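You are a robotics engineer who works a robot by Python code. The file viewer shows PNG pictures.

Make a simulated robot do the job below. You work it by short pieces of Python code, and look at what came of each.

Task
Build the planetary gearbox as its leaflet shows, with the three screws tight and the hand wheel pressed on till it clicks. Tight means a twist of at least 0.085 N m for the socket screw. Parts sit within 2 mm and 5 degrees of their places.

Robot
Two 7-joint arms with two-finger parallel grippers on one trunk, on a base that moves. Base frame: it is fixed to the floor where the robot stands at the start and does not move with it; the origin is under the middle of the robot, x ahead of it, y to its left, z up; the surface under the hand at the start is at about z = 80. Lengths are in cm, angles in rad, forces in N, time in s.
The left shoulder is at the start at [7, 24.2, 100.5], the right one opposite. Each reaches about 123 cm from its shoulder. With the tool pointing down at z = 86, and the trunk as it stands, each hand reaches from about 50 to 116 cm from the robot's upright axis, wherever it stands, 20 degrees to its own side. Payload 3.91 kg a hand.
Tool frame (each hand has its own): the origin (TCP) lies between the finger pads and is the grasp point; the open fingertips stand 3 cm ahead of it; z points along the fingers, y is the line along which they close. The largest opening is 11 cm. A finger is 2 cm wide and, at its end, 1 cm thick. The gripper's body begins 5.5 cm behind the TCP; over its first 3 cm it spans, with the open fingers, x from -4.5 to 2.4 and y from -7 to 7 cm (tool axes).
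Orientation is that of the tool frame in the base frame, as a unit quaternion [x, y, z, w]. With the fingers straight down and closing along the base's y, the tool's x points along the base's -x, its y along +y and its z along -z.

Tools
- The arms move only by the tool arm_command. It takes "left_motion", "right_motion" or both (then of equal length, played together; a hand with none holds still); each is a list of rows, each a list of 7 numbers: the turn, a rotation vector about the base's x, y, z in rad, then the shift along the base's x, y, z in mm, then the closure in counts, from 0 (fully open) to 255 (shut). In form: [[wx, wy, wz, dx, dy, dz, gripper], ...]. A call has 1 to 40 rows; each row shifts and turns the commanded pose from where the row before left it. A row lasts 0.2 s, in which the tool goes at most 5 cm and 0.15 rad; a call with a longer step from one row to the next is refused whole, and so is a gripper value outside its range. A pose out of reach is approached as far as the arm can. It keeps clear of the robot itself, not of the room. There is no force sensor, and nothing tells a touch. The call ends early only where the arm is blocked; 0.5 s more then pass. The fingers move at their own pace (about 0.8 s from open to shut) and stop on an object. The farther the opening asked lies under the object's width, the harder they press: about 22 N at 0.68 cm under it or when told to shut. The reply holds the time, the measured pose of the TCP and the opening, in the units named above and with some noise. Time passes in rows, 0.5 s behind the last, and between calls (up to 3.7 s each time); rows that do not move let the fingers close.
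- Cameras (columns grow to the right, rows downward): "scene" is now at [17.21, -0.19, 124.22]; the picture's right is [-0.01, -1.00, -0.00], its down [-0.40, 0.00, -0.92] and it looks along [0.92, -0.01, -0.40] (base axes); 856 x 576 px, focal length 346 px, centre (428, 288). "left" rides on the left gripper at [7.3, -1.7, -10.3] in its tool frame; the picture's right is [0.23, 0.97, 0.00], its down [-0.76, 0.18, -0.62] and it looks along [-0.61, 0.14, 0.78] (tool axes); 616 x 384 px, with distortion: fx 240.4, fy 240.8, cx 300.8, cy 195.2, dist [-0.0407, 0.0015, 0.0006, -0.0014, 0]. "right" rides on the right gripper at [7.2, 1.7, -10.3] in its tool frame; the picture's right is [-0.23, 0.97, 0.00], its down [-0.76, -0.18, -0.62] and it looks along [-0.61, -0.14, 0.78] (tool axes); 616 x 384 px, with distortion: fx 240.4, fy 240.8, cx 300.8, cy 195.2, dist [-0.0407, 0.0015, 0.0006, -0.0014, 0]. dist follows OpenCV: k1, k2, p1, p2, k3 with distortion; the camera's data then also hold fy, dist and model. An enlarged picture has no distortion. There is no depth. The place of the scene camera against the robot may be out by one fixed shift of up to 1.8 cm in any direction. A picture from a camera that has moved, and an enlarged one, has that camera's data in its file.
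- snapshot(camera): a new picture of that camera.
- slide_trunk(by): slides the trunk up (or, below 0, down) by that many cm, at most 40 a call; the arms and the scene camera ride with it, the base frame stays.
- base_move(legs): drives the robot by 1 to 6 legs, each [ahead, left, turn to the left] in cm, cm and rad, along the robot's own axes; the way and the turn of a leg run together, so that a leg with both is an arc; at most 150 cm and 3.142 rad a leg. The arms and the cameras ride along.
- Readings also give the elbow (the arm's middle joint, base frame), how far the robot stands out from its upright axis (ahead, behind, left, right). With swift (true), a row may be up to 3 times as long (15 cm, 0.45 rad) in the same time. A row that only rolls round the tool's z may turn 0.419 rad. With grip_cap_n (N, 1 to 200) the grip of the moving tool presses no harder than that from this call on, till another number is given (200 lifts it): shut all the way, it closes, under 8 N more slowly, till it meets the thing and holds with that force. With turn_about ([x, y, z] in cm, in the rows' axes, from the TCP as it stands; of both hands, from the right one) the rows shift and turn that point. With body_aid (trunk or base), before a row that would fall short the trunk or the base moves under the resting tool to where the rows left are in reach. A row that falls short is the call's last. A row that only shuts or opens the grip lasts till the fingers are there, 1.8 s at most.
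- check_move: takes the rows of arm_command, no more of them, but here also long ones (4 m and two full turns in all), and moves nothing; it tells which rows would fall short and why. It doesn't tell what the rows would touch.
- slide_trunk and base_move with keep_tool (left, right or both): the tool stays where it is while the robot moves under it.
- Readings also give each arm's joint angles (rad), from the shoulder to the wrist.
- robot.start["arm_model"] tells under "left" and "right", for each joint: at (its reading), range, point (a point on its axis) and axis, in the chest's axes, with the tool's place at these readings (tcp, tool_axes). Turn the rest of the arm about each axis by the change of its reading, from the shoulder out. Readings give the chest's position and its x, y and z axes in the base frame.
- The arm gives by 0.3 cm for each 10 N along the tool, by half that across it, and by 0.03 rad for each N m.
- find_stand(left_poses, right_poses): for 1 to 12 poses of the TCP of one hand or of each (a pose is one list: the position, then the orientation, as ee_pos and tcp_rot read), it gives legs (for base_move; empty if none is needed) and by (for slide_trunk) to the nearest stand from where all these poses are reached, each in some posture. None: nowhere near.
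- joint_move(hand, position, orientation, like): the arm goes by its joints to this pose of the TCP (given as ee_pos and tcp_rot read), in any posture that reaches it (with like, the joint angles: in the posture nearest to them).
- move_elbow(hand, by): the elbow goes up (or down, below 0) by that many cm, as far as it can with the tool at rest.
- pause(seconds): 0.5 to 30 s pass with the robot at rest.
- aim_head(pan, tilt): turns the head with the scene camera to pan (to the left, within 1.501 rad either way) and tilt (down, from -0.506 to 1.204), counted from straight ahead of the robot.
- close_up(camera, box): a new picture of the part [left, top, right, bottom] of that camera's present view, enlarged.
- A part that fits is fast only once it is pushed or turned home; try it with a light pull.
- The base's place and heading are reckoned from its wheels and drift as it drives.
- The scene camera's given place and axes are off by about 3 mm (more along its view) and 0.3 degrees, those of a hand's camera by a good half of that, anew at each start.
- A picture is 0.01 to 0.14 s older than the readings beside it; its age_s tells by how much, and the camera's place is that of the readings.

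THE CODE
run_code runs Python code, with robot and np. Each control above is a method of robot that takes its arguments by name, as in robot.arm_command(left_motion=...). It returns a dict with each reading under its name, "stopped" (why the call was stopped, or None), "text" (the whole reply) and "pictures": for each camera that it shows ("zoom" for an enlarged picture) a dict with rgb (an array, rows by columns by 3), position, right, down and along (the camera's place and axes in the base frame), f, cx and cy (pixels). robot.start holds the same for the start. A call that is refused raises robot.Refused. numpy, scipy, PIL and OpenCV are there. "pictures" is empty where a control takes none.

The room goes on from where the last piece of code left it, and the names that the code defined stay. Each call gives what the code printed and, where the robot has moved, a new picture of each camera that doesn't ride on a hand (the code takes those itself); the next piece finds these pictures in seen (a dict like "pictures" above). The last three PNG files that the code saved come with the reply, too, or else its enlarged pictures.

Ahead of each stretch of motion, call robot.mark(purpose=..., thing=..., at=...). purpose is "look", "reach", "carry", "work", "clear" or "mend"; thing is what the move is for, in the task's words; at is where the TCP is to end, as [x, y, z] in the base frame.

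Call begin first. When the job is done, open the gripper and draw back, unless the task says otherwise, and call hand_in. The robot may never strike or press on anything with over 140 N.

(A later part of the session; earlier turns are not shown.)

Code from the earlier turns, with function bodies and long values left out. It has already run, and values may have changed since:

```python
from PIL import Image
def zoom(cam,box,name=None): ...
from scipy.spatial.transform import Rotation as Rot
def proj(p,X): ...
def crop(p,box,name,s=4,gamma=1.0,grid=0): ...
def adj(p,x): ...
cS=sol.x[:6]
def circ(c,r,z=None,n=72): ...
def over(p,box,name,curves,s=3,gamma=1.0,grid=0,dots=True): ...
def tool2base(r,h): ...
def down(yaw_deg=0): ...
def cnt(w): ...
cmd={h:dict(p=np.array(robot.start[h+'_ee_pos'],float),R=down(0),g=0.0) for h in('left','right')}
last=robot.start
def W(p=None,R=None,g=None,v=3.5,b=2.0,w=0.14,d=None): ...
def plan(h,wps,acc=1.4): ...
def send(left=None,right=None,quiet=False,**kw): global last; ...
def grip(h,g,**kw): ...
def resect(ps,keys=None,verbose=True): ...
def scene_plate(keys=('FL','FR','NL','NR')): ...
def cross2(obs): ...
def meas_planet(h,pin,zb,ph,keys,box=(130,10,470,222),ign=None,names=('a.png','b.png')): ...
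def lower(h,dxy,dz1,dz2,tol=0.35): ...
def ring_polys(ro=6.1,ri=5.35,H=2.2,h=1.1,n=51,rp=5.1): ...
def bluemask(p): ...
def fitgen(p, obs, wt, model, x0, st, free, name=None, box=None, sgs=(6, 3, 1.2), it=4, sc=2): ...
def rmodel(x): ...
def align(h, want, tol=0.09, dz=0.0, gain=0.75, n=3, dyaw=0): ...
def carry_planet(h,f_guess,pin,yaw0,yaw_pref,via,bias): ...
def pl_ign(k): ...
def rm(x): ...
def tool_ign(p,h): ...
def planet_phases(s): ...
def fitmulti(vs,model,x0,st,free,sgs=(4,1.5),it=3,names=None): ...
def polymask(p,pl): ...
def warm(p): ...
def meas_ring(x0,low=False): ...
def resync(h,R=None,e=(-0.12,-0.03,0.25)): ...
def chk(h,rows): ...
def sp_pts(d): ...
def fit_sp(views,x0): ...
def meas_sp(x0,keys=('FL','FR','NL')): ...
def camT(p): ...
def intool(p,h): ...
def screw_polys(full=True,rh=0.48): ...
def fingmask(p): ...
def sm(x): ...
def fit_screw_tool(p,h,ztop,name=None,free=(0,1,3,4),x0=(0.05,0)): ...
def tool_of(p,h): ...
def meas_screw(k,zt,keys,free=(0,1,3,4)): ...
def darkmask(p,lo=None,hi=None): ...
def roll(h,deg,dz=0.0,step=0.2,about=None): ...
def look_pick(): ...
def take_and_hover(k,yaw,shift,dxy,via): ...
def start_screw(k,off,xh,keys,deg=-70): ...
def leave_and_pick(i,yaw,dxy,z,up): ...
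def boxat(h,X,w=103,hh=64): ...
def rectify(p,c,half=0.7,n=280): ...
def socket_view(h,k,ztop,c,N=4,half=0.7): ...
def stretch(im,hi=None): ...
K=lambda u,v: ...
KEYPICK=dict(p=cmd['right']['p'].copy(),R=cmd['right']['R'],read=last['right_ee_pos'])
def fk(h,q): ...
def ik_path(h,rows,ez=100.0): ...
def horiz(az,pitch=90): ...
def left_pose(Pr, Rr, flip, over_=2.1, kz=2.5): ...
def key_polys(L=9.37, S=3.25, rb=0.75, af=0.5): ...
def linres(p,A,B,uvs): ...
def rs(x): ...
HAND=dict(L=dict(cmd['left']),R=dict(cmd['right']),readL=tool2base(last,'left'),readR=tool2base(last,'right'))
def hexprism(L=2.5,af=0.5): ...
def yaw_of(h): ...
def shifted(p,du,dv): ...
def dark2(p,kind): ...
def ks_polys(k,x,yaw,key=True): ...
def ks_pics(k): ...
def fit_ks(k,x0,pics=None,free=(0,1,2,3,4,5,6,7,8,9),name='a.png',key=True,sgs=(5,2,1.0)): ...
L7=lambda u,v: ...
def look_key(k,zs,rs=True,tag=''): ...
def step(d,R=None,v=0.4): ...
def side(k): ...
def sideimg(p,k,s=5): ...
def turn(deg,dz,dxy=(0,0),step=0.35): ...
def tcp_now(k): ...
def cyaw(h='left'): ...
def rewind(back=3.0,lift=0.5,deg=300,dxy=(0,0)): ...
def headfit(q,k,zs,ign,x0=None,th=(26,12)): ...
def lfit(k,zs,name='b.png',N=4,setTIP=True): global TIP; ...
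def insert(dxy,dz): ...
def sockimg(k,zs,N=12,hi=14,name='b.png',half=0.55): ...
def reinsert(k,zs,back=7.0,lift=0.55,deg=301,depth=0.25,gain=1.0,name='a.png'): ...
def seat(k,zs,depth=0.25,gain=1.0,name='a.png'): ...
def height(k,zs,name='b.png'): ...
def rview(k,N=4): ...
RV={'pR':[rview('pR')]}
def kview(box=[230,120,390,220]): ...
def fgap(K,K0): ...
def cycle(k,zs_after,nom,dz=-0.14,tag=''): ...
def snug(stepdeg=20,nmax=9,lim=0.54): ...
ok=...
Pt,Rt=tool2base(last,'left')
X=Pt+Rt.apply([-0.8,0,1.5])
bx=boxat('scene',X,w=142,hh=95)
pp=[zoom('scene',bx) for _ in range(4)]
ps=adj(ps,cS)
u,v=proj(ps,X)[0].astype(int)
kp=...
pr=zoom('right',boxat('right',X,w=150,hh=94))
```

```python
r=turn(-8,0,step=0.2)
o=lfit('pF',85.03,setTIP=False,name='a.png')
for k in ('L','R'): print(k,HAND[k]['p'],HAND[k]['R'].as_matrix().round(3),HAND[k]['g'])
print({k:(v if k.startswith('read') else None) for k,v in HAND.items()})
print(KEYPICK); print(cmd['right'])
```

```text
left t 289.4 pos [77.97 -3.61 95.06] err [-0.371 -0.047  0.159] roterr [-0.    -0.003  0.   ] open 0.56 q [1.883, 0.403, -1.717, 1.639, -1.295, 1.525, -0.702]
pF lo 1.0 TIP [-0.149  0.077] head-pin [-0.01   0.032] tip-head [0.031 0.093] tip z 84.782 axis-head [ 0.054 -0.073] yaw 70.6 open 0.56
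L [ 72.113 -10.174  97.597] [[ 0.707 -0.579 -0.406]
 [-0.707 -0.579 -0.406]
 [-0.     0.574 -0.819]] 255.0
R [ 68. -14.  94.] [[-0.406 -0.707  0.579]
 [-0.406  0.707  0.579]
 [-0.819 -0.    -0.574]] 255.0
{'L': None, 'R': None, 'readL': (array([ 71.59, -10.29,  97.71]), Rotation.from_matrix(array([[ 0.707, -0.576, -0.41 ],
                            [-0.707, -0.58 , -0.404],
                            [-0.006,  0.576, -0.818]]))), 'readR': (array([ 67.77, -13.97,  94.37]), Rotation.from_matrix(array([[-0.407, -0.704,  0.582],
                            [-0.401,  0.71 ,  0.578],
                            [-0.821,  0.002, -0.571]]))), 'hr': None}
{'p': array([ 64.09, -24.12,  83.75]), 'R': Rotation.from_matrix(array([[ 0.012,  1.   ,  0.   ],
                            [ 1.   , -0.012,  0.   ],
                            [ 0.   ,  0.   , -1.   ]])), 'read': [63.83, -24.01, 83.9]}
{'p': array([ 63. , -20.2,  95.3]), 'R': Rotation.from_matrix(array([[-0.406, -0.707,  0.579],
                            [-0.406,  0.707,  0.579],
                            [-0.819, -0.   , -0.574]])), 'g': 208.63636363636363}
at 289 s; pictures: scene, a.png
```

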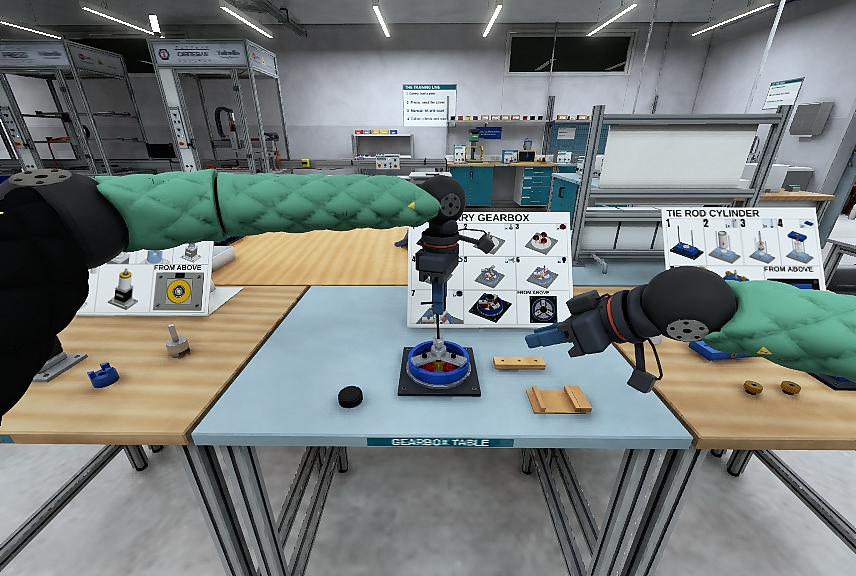

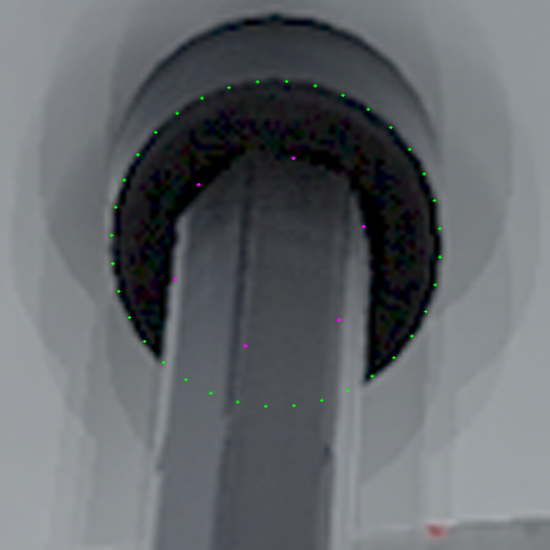

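```python
r=turn(29,0.0,step=0.2)
if last['left_opening']<0.48:
    p0=cmd['left']['p'].copy(); HL=HAND['L']; HR=HAND['R']
    robot.mark(purpose='carry',thing='hex key',at=[float(v) for v in HL['p']])
    wl=[W(p=p0+[0,0,0.8],v=0.5,b=0.3),W(p=p0+[0,-0.3,3.6],v=2,b=1.5),W(p=HL['p'],R=HL['R'],v=2.5)]
    rl=plan('left',wl)
    pre=HR['p']-HR['R'].apply([0,0,2.8])
    rr=plan('right',[W(p=pre,v=0.7)])
    rr=[[0,0,0,0,0,0,cmd['right']['g']]]*(len(rl)-len(rr))+rr
    print(len(rl),len(rr))
    t=robot.check_move(left_motion=[list(map(float,x)) for x in rl],right_motion=[list(map(float,x)) for x in rr])['text']; print(t)
    if 'every row is in reach' in t and 'short' not in t:
        send(left=rl,right=rr)
        p=zoom('right',[190,30,430,200]); crop(p,[0,0,p['rgb'].shape[1],p['rgb'].shape[0]],'a.png',s=2,gamma=0.7)
        s=zoom('scene',[480,340,622,435]); crop(s,[0,0,s['rgb'].shape[1],s['rgb'].shape[0]],'b.png',s=1,gamma=0.9)
```

```text
left t 290.4 pos [77.98 -3.64 95.04] err [-0.361 -0.077  0.139] roterr [0.003 0.    0.004] open 0.44 q [1.92, 0.396, -1.766, 1.635, -1.258, 1.494, -0.206]
10 10
every row is in reach
left t 292.7 pos [ 71.77 -10.42  97.81] err [-0.343 -0.246  0.213] roterr [ 0.002  0.001 -0.001] open 0.42 q [1.812, 0.415, -1.641, 1.613, -0.785, 1.354, 0.349]
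right t 292.7 pos [ 66.26 -15.56  95.92] err [-0.118  0.062  0.314] roterr [ 0.004 -0.001 -0.001] open 1.96 q [1.646, 1.129, -1.489, 2.335, -1.946, 0.799, -2.527]
at 293 s; pictures: scene, a.png, b.png
```

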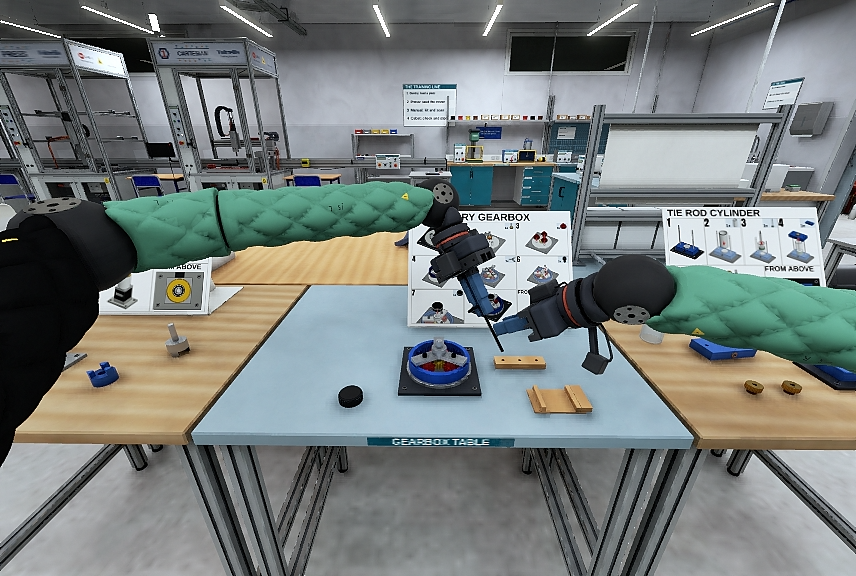

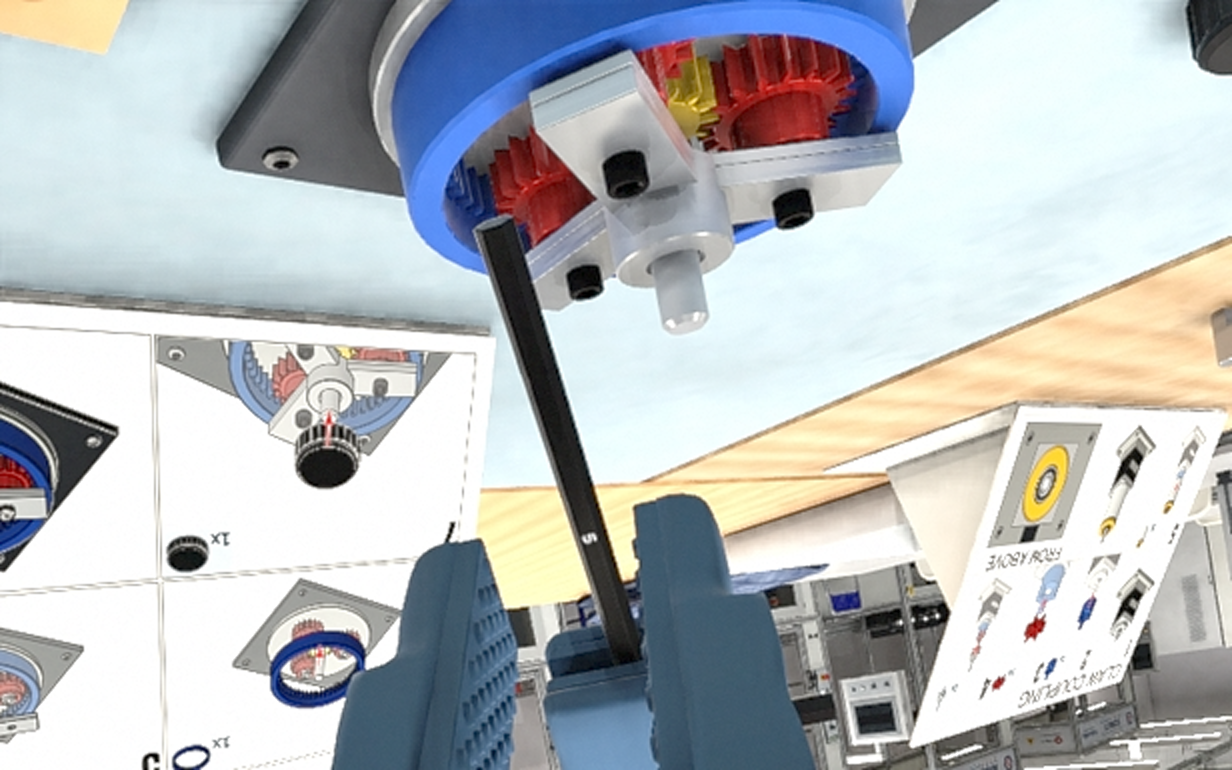

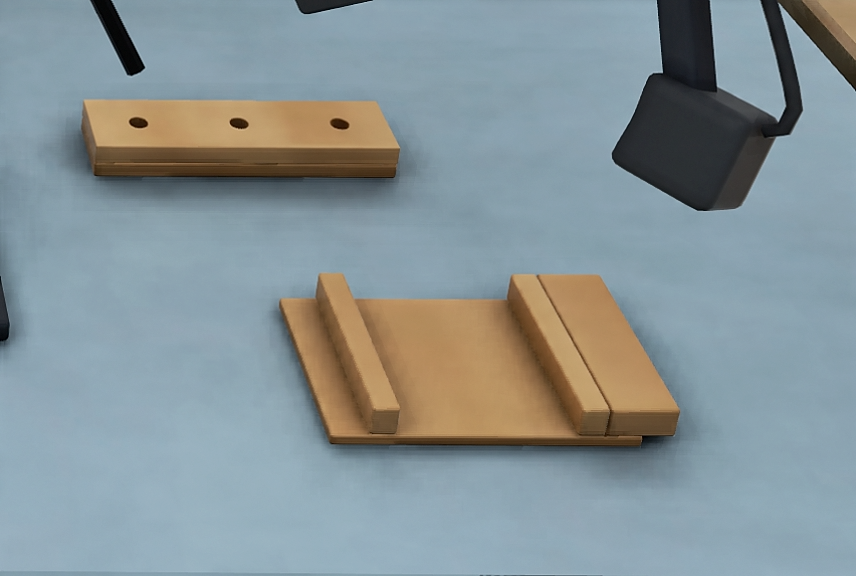

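```python
Pl,Rl_=tool2base(last,'left'); Pr,Rr=tool2base(last,'right')
p=zoom('right',[190,30,430,200]); pt=intool(p,'right'); s=adj(zoom('scene',[440,270,582,365]),cS)
tipc=Pl+Rl_.apply([0.05,0,10.33]); top=Pl+Rl_.apply([-0.33,0,3.07])
print('pred in right tool',Rr.inv().apply(tipc-Pr),Rr.inv().apply(top-Pr))
# key model in the left tool: x0,y0,z0 of the elbow, tilt about y and x
def km(x):
    R=Rl_*Rot.from_rotvec([x[4],x[3],0]); return key_polys(),Pl+Rl_.apply(x[:3]),R
x0=np.array([-0.42,0,0.97,0.05,0]); pl,pos,R=km(x0); pts=pos+R.apply(np.vstack(pl))
ln=pos+R.apply(np.array([[0,0,z] for z in np.linspace(0.7,9.37,20)]+[[x,0,0] for x in np.linspace(-0.7,-3.25,6)]))
over(p,[150,80,450,p['rgb'].shape[0]],'a.png',[ln,pts],s=3,gamma=0.7); over(s,[150,100,550,576],'b.png',[ln,pts],s=2,gamma=0.7)
print(type(HAND['hr']),p['rgb'].shape); h=HAND['hr']; crop(h,[150,0,450,h['rgb'].shape[0]],'c.png',s=2,gamma=0.7);
```

```text
pred in right tool [ 4.483 -0.301  5.074] [-2.777  0.082  5.098]
<class 'dict'> (385, 616, 3)
at 293 s; pictures: a.png, b.png, c.png
```

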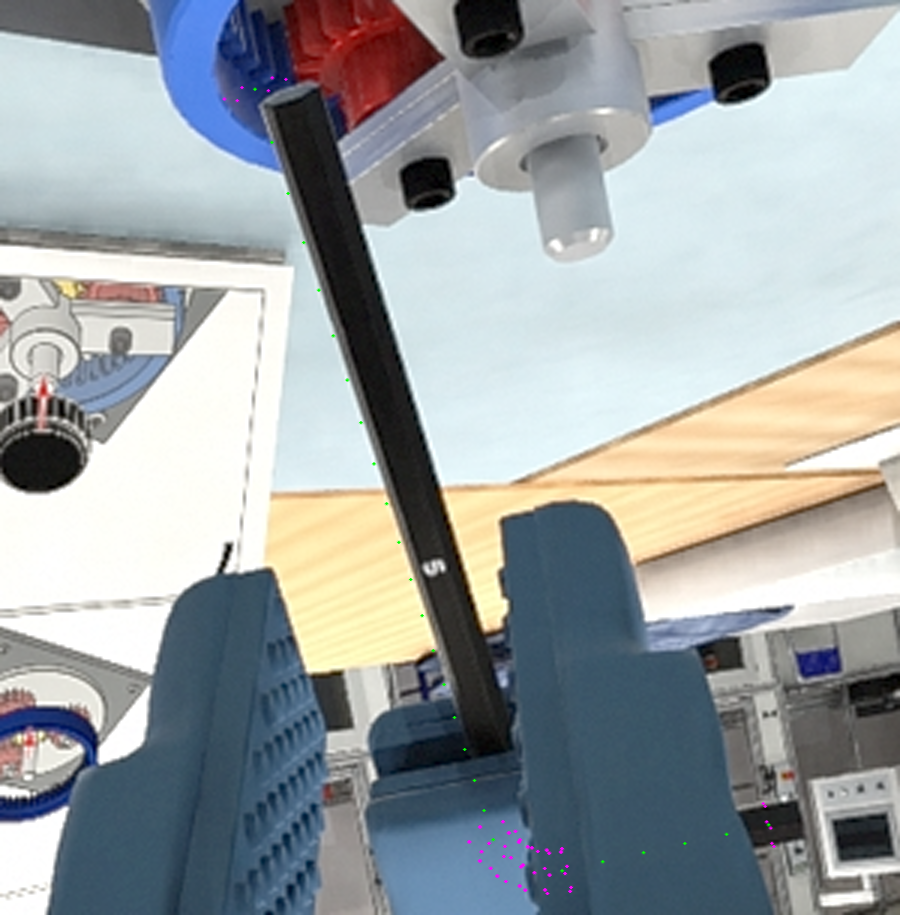

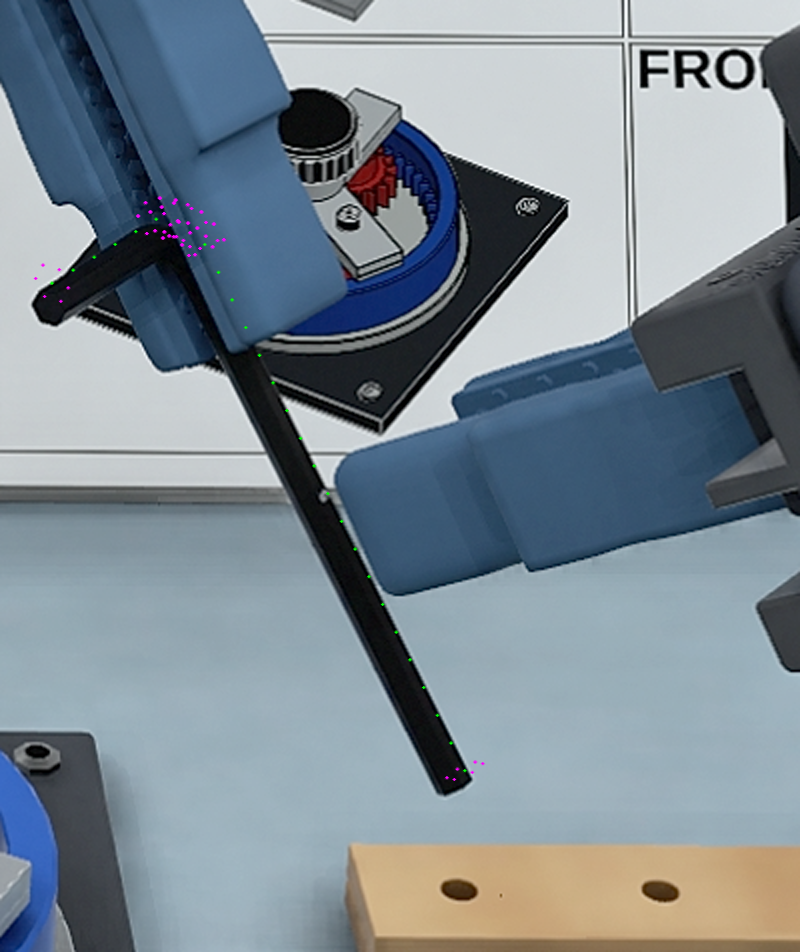

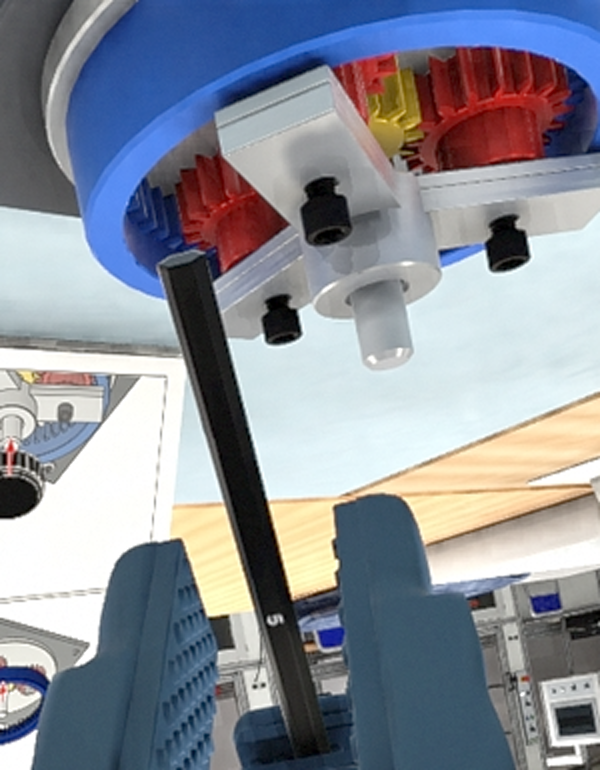

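```python
def onplane(pt,uv,z):
    d=np.array(pt['along'])+np.array(pt['right'])*(uv[0]-pt['cx'])/pt['f']+np.array(pt['down'])*(uv[1]-pt['cy'])/pt['f']; o=np.array(pt['position']); return o+d*(z-o[2])/d[2]
A=onplane(pt,(292/3+150-0.33,97/3+80-0.33),5.08); B=onplane(pt,(487/3+150-0.33,745/3+80-0.33),5.08); print(A,B)
y0=A[1]+(B[1]-A[1])*(0-A[0])/(B[0]-A[0]); print('y at pads',y0)
Rr=cmd['right']['R']; tg=cmd['right']['p']+Rr.apply([0.0,y0,2.62]); print(tg)
robot.mark(purpose='reach',thing='hex key',at=[float(v) for v in tg])
rows=plan('right',[W(p=tg,v=0.9)])
if chk('right',rows):
    send(right=rows)
    p2=zoom('right',[190,30,430,200]); pt2=intool(p2,'right')
    over(pt2,[150,0,450,385],'a.png',[np.array([[x,0,2.46] for x in np.linspace(-3,4.4,20)])],s=2,gamma=0.7)
```

```text
[ 4.382 -0.05   5.08 ] [-2.784  0.293  5.08 ]
y at pads 0.15952370171676966
[ 67.783 -13.991  94.103]
right t 294.1 pos [ 67.62 -13.7   94.33] err [-0.163  0.291  0.227] roterr [ 0.004 -0.001 -0.001] open 1.96 q [1.627, 1.086, -1.511, 2.313, -2.007, 0.789, -2.489]
at 294 s; pictures: scene, a.png
```

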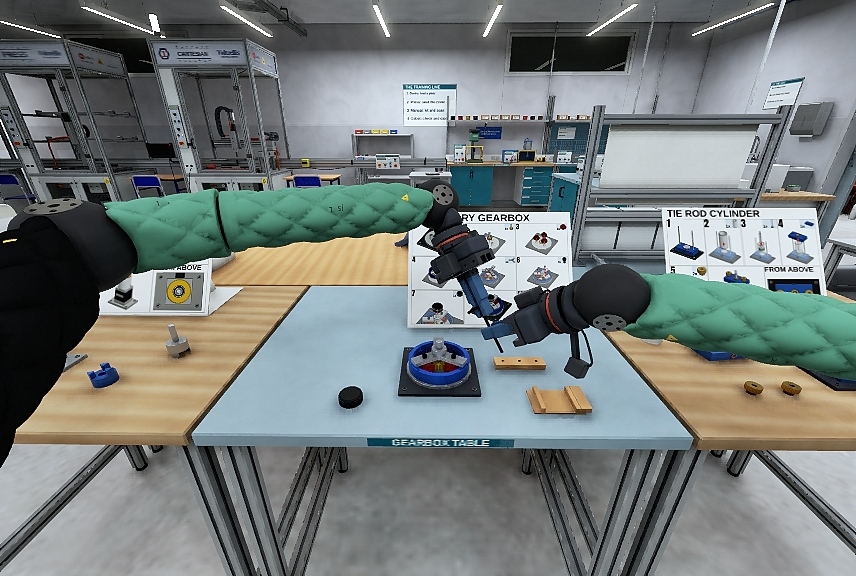

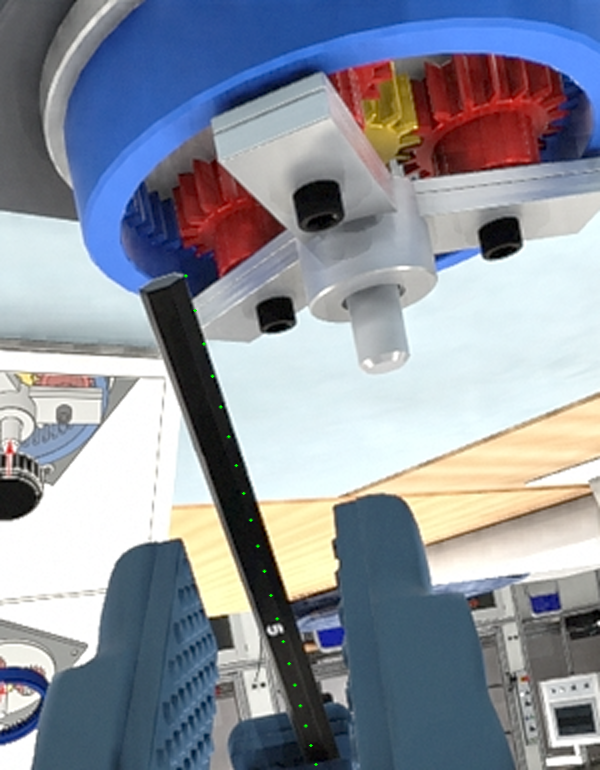

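```python
r=grip('right',255)
p2=zoom('right',[190,30,430,200]); pt2=intool(p2,'right')
over(pt2,[150,0,450,385],'a.png',[np.array([[x,0,2.46] for x in np.linspace(-3,4.4,20)])],s=2,gamma=0.7)
bx=[280,350,422,445]; pp=[zoom('scene',bx) for _ in range(5)]; sw=dict(pp[0]); sw['rgb']=np.mean([np.asarray(x['rgb'],float) for x in pp],0); sw=adj(sw,cS)
crop(sw,[320,190,520,380],'b.png',s=4,gamma=0.5,grid=20)
lf=zoom('right',[230,110,333,174]); crop(lf,[0,0,616,384],'c.png',s=2);
```

```text
right t 294.9 pos [ 67.6  -13.65  94.32] err [-0.183  0.341  0.217] roterr [-0.003 -0.     0.002] open 0.49 q [1.628, 1.084, -1.513, 2.311, -2.002, 0.792, -2.498]
at 295 s; pictures: scene, a.png, b.png, c.png
```

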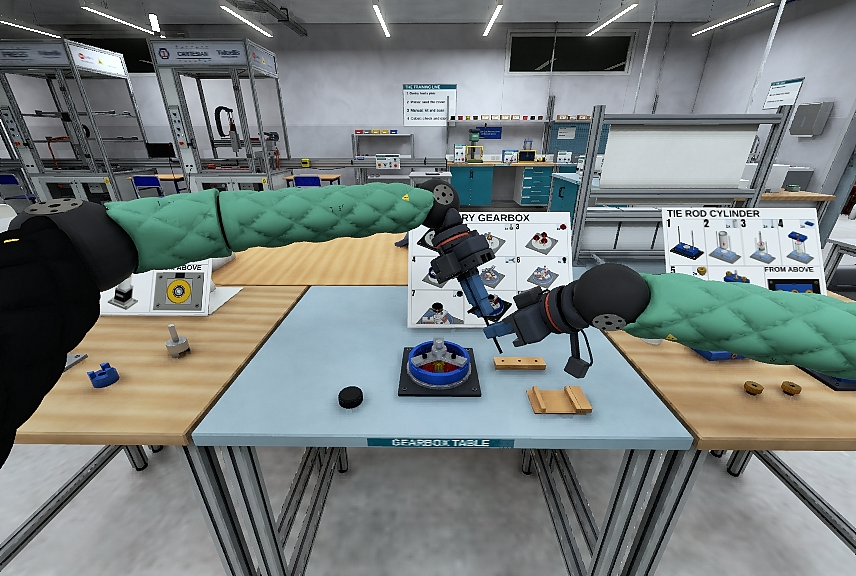

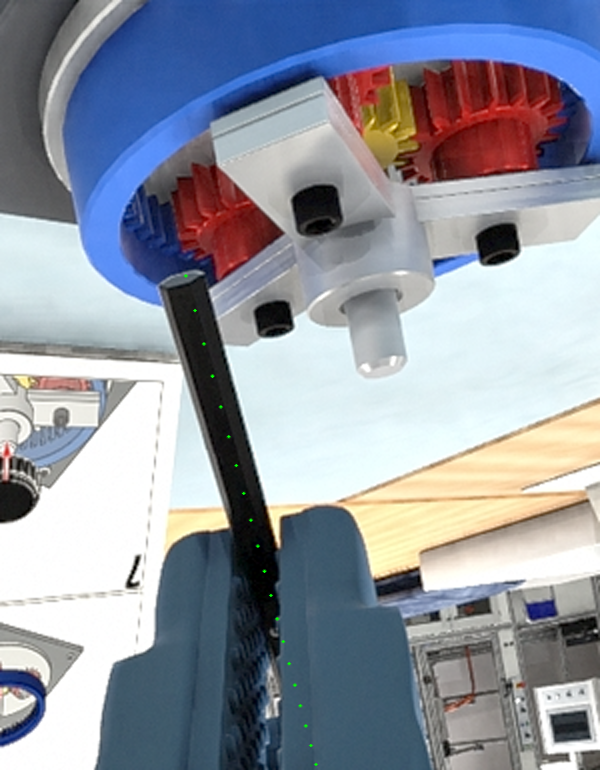

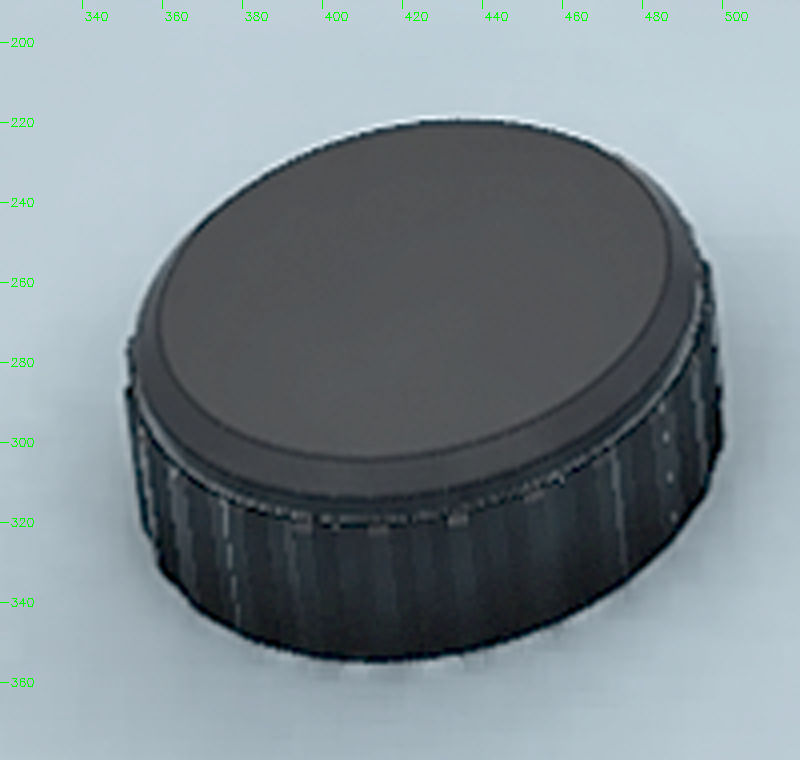

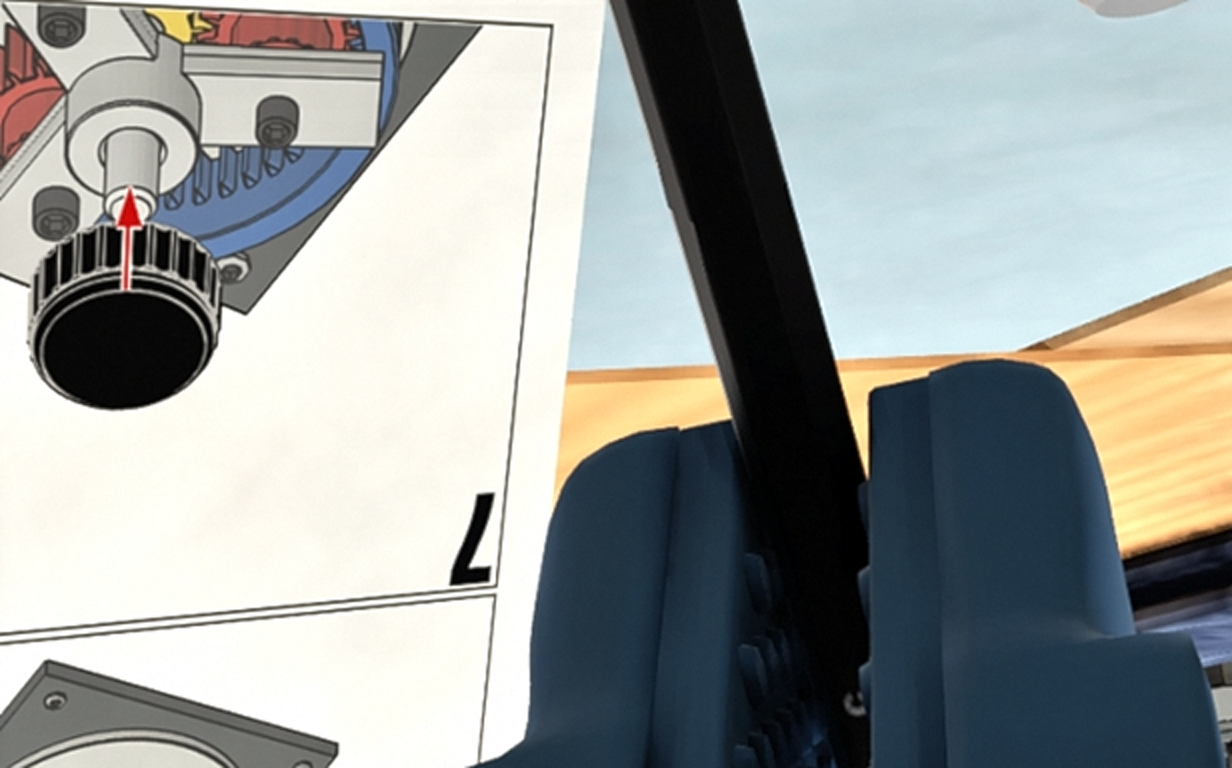

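```python
sp=scene_plate(); 
s0=adj(zoom('scene',[370,310,512,405]),cS); cs2=resect([s0],['FL','FR','NL','NR']); sw2=adj(sw,cs2)
im=sw2['rgb'].mean(2).astype(np.float32); ob=np.clip((95-im)/40,0,1)
def wheel(x):
    r,h=x[2],x[3]
    return [np.vstack([circ([0,0,0],r,n=48),circ([0,0,h-0.35],r,n=48),circ([0,0,h-0.2],r-0.08,n=48),circ([0,0,h],r-0.28,n=48)])],np.array([x[0],x[1],79.9]),Rot.identity()
xw,e=fitgen(sw2,ob,None,wheel,[66,13.3,2.0,1.8],[.02,.02,.02,.02],[0,1,2,3],name='a.png',sc=4); print(xw,e)
over(sw2,[320,190,520,380],'b.png',[circ([xw[0],xw[1],79.9+xw[3]],xw[2]-0.28,n=48),circ([xw[0],xw[1],79.9],xw[2],n=48)],s=4,gamma=0.5)
sl=zoom('scene',[400,275,542,335]); crop(sl,[0,0,sl['rgb'].shape[1],sl['rgb'].shape[0]],'c.png',s=2);
```

```text
resect [['FL', 'FR', 'NL', 'NR']] [ 0.026  0.017  0.022  0.     0.    -0.001] maxres px 0.1427826267975263
resect [['FL', 'FR', 'NL', 'NR']] [ 0.026  0.018  0.021  0.     0.    -0.001] maxres px 0.1434065520225829
[65.983 13.014  2.185  1.672] 7.201796054840088
at 295 s; pictures: a.png, b.png, c.png
```

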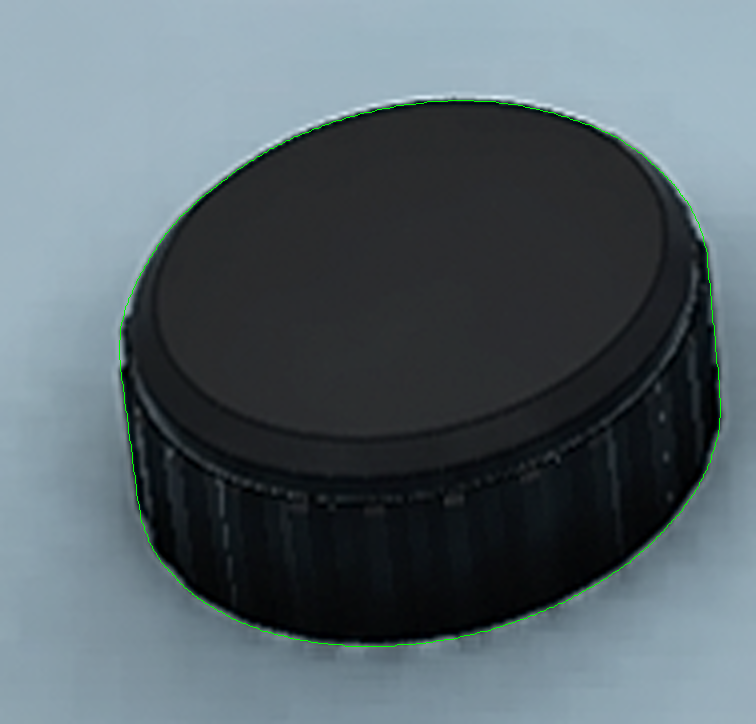

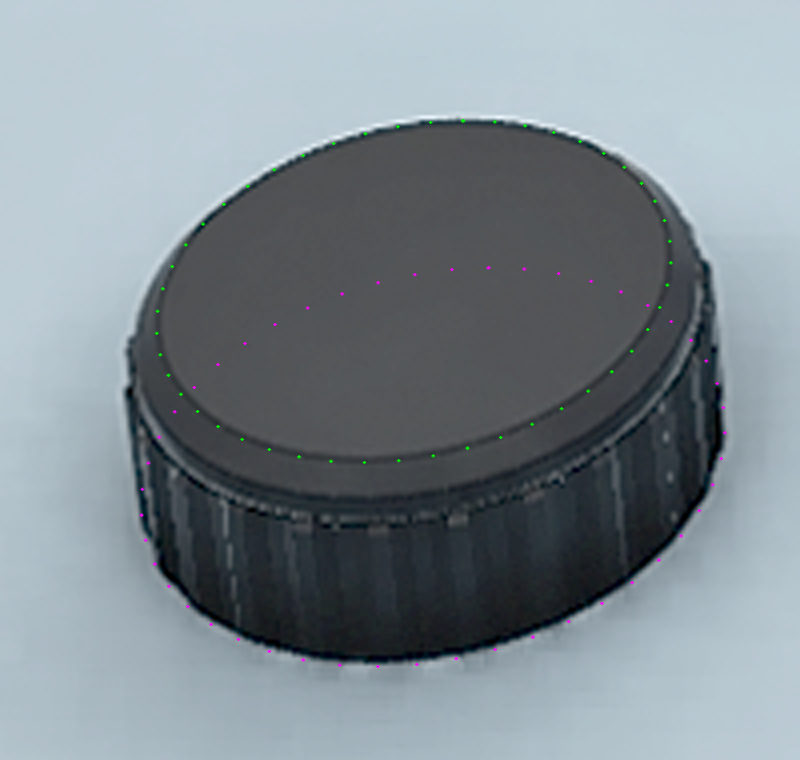

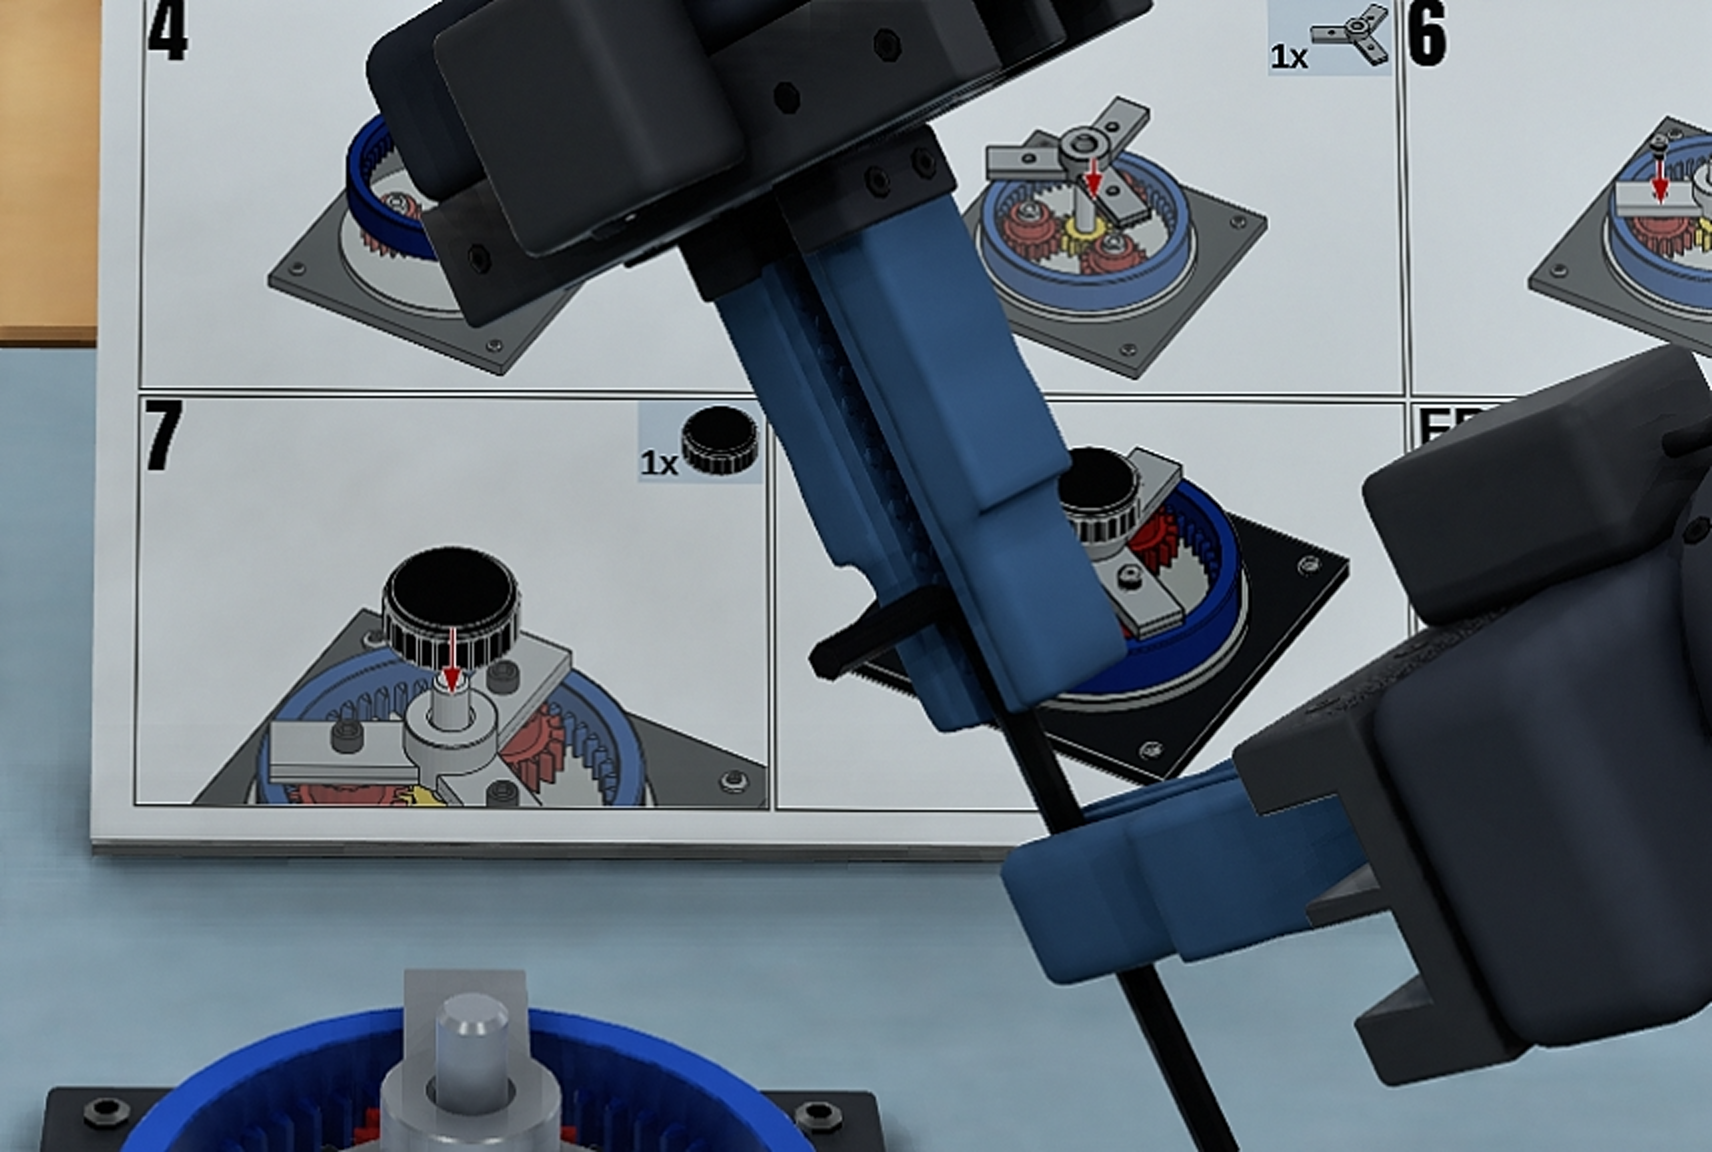

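```python
WH=xw.copy()
robot.mark(purpose='clear',thing='hex key',at=[73.7,-8.6,100.9])
r=grip('left',cnt(1.8))
if last['left_opening']>1.2 and last['right_opening']>0.3:
    p0=cmd['left']['p'].copy(); R0=cmd['left']['R']; hov=np.array([WH[0]+0.45,WH[1]+0.07,87.6])
    wl=[W(p=p0+R0.apply([0,0,-4.2]),v=1.6,b=1.0),W(p=[72.0,2.0,99.5],R=down(112),g=cnt(5),b=5,v=3.5),W(p=hov+[0,0,3.5],R=down(90),g=cnt(6.5),b=3,v=3.5),W(p=hov,v=2)]
    rows=plan('left',wl); print(len(rows))
    robot.mark(purpose='reach',thing='hand wheel',at=[float(WH[0]),float(WH[1]),87.6])
    if chk('left',rows): send(left=rows)
p2=zoom('right',[190,30,430,260]); pt2=intool(p2,'right')
over(pt2,[0,0,p2['rgb'].shape[1],p2['rgb'].shape[0]],'a.png',[np.array([[x,0,2.46] for x in np.linspace(-5,4.4,20)]+[[-4.98,y,2.46] for y in np.linspace(0,3.25,8)])],s=2,gamma=0.7)
s=adj(zoom('scene',[440,270,582,365]),cS); Pr,Rr=tool2base(last,'right')
over(s,[150,100,550,576],'b.png',[Pr+Rr.apply(np.array([[x,0,2.46] for x in np.linspace(-5,4.4,20)]+[[-4.98,y,2.46] for y in np.linspace(0,3.25,8)]))],s=2,gamma=0.7);
```

```text
left t 295.7 pos [ 71.74 -10.36  97.65] err [-0.373 -0.186  0.053] roterr [ 0.004  0.006 -0.003] open 1.83 q [1.81, 0.414, -1.642, 1.613, -0.785, 1.356, 0.347]
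15
left t 299.2 pos [66.09 13.04 87.56] err [-0.343 -0.044 -0.04 ] roterr [ 0.006  0.    -0.004] open 6.53 q [1.894, 0.766, -1.815, 2.07, -1.384, 1.449, -0.311]
at 299 s; pictures: scene, a.png, b.png
```

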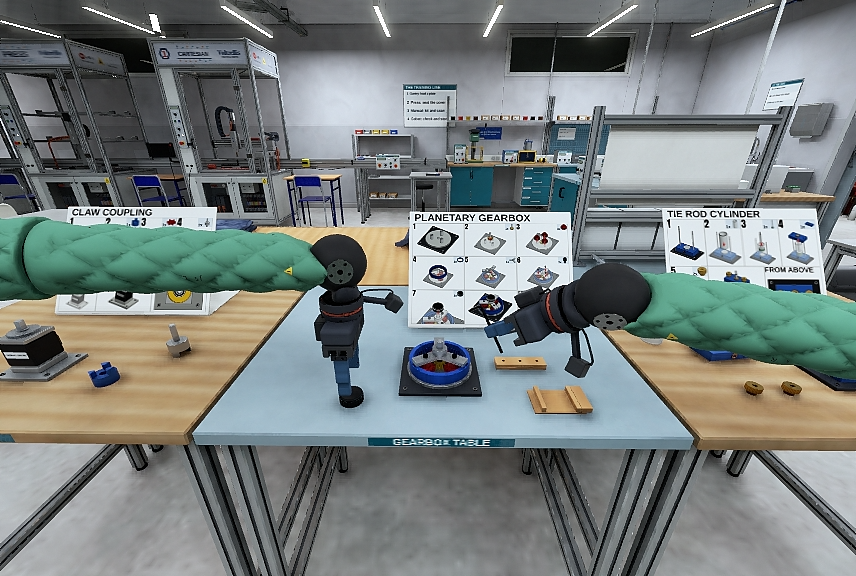

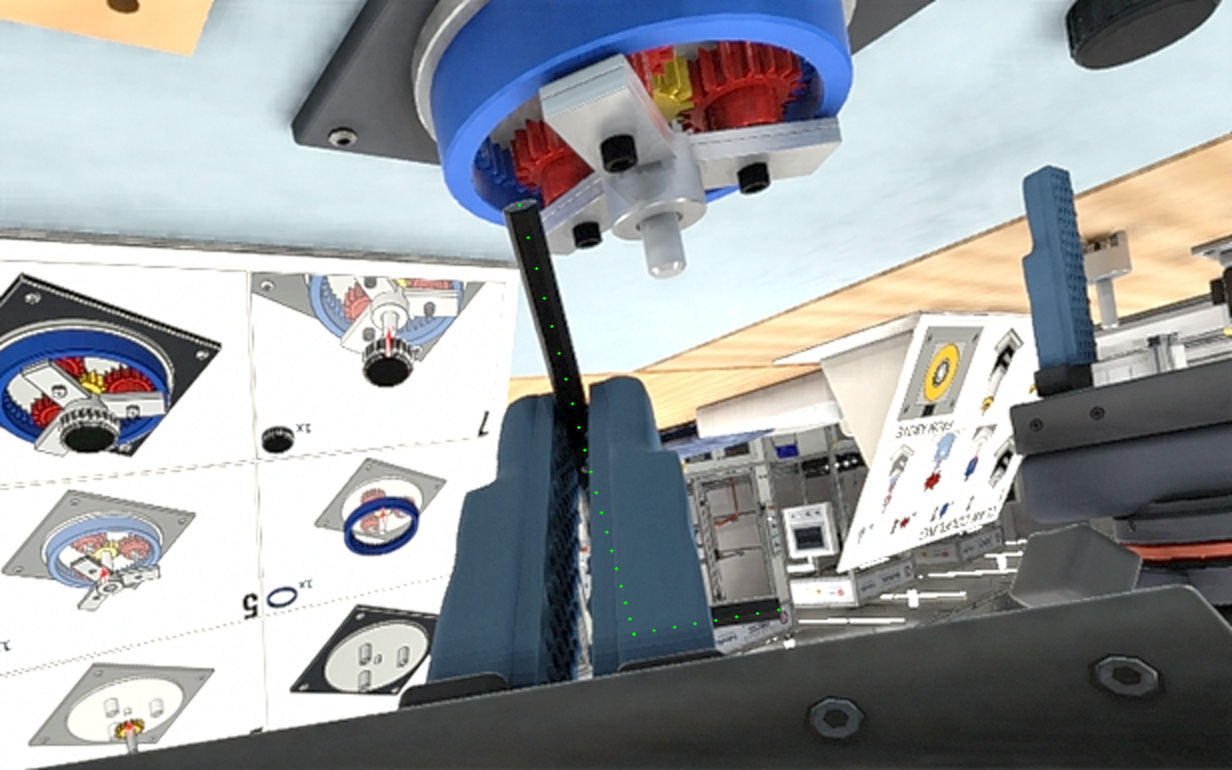

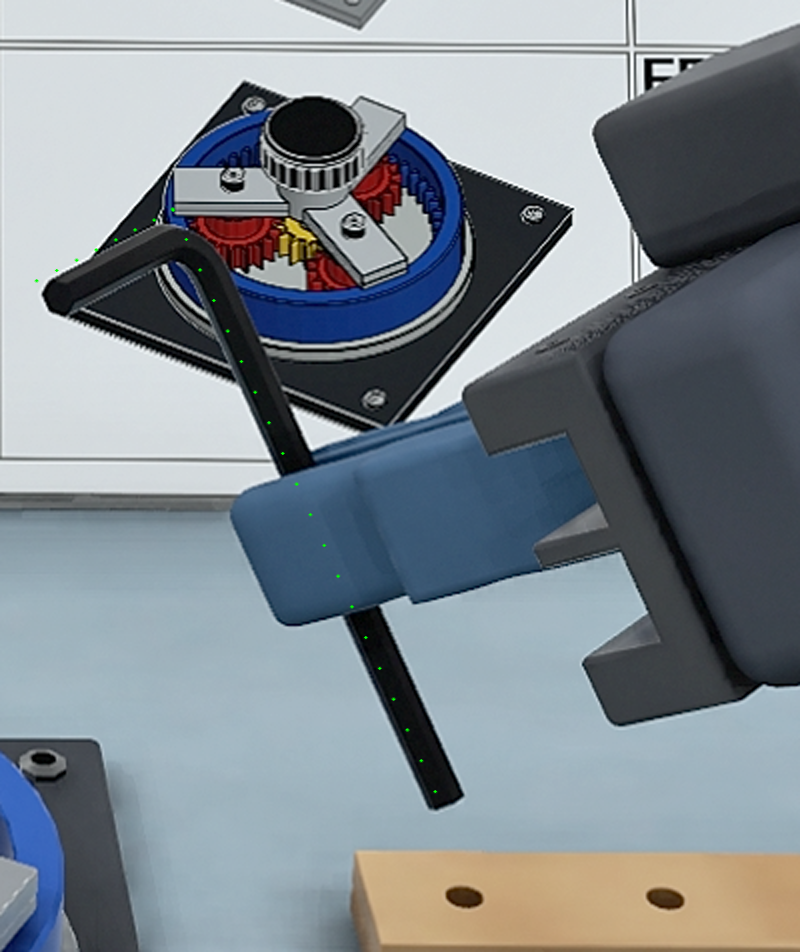

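```python
kp=KEYPICK['p'].copy(); kp[2]=83.72
robot.mark(purpose='carry',thing='hex key',at=[float(v) for v in kp])
rows=plan('right',[W(p=kp+[0,0,5.0],R=KEYPICK['R'],b=1.5,w=0.145),W(p=kp+[0,0,1.0],v=1.6,b=0.3),W(p=kp,v=0.5)]); print(len(rows))
print(ik_path('right',rows)[::4].round(2))
if chk('right',rows):
    send(right=rows)
    s=adj(zoom('scene',[490,350,632,445]),cS); crop(s,[150,100,750,476],'b.png',s=2,gamma=0.8)
    p2=zoom('right',[190,30,430,260]); crop(p2,[0,0,p2['rgb'].shape[1],p2['rgb'].shape[0]],'a.png',s=2,gamma=0.8)
```

```text
22
[[ 1.55  1.08 -1.42  2.32 -2.05  0.88 -2.38]
 [ 1.55  1.04 -1.39  2.35 -2.1   1.21 -1.8 ]
 [ 1.55  0.99 -1.36  2.32 -1.98  1.5  -1.31]
 [ 1.55  0.97 -1.36  2.24 -1.76  1.67 -0.86]
 [ 1.55  0.99 -1.38  2.14 -1.51  1.72 -0.43]
 [ 1.56  1.   -1.49  2.15 -1.54  1.63 -0.41]]
right t 303.9 pos [ 63.8  -23.77  84.19] err [-0.29  0.35  0.47] roterr [-0.003  0.006  0.004] open 0.47 q [1.524, 0.997, -1.452, 2.15, -1.555, 1.653, -0.41]
at 304 s; pictures: scene, b.png, a.png
```

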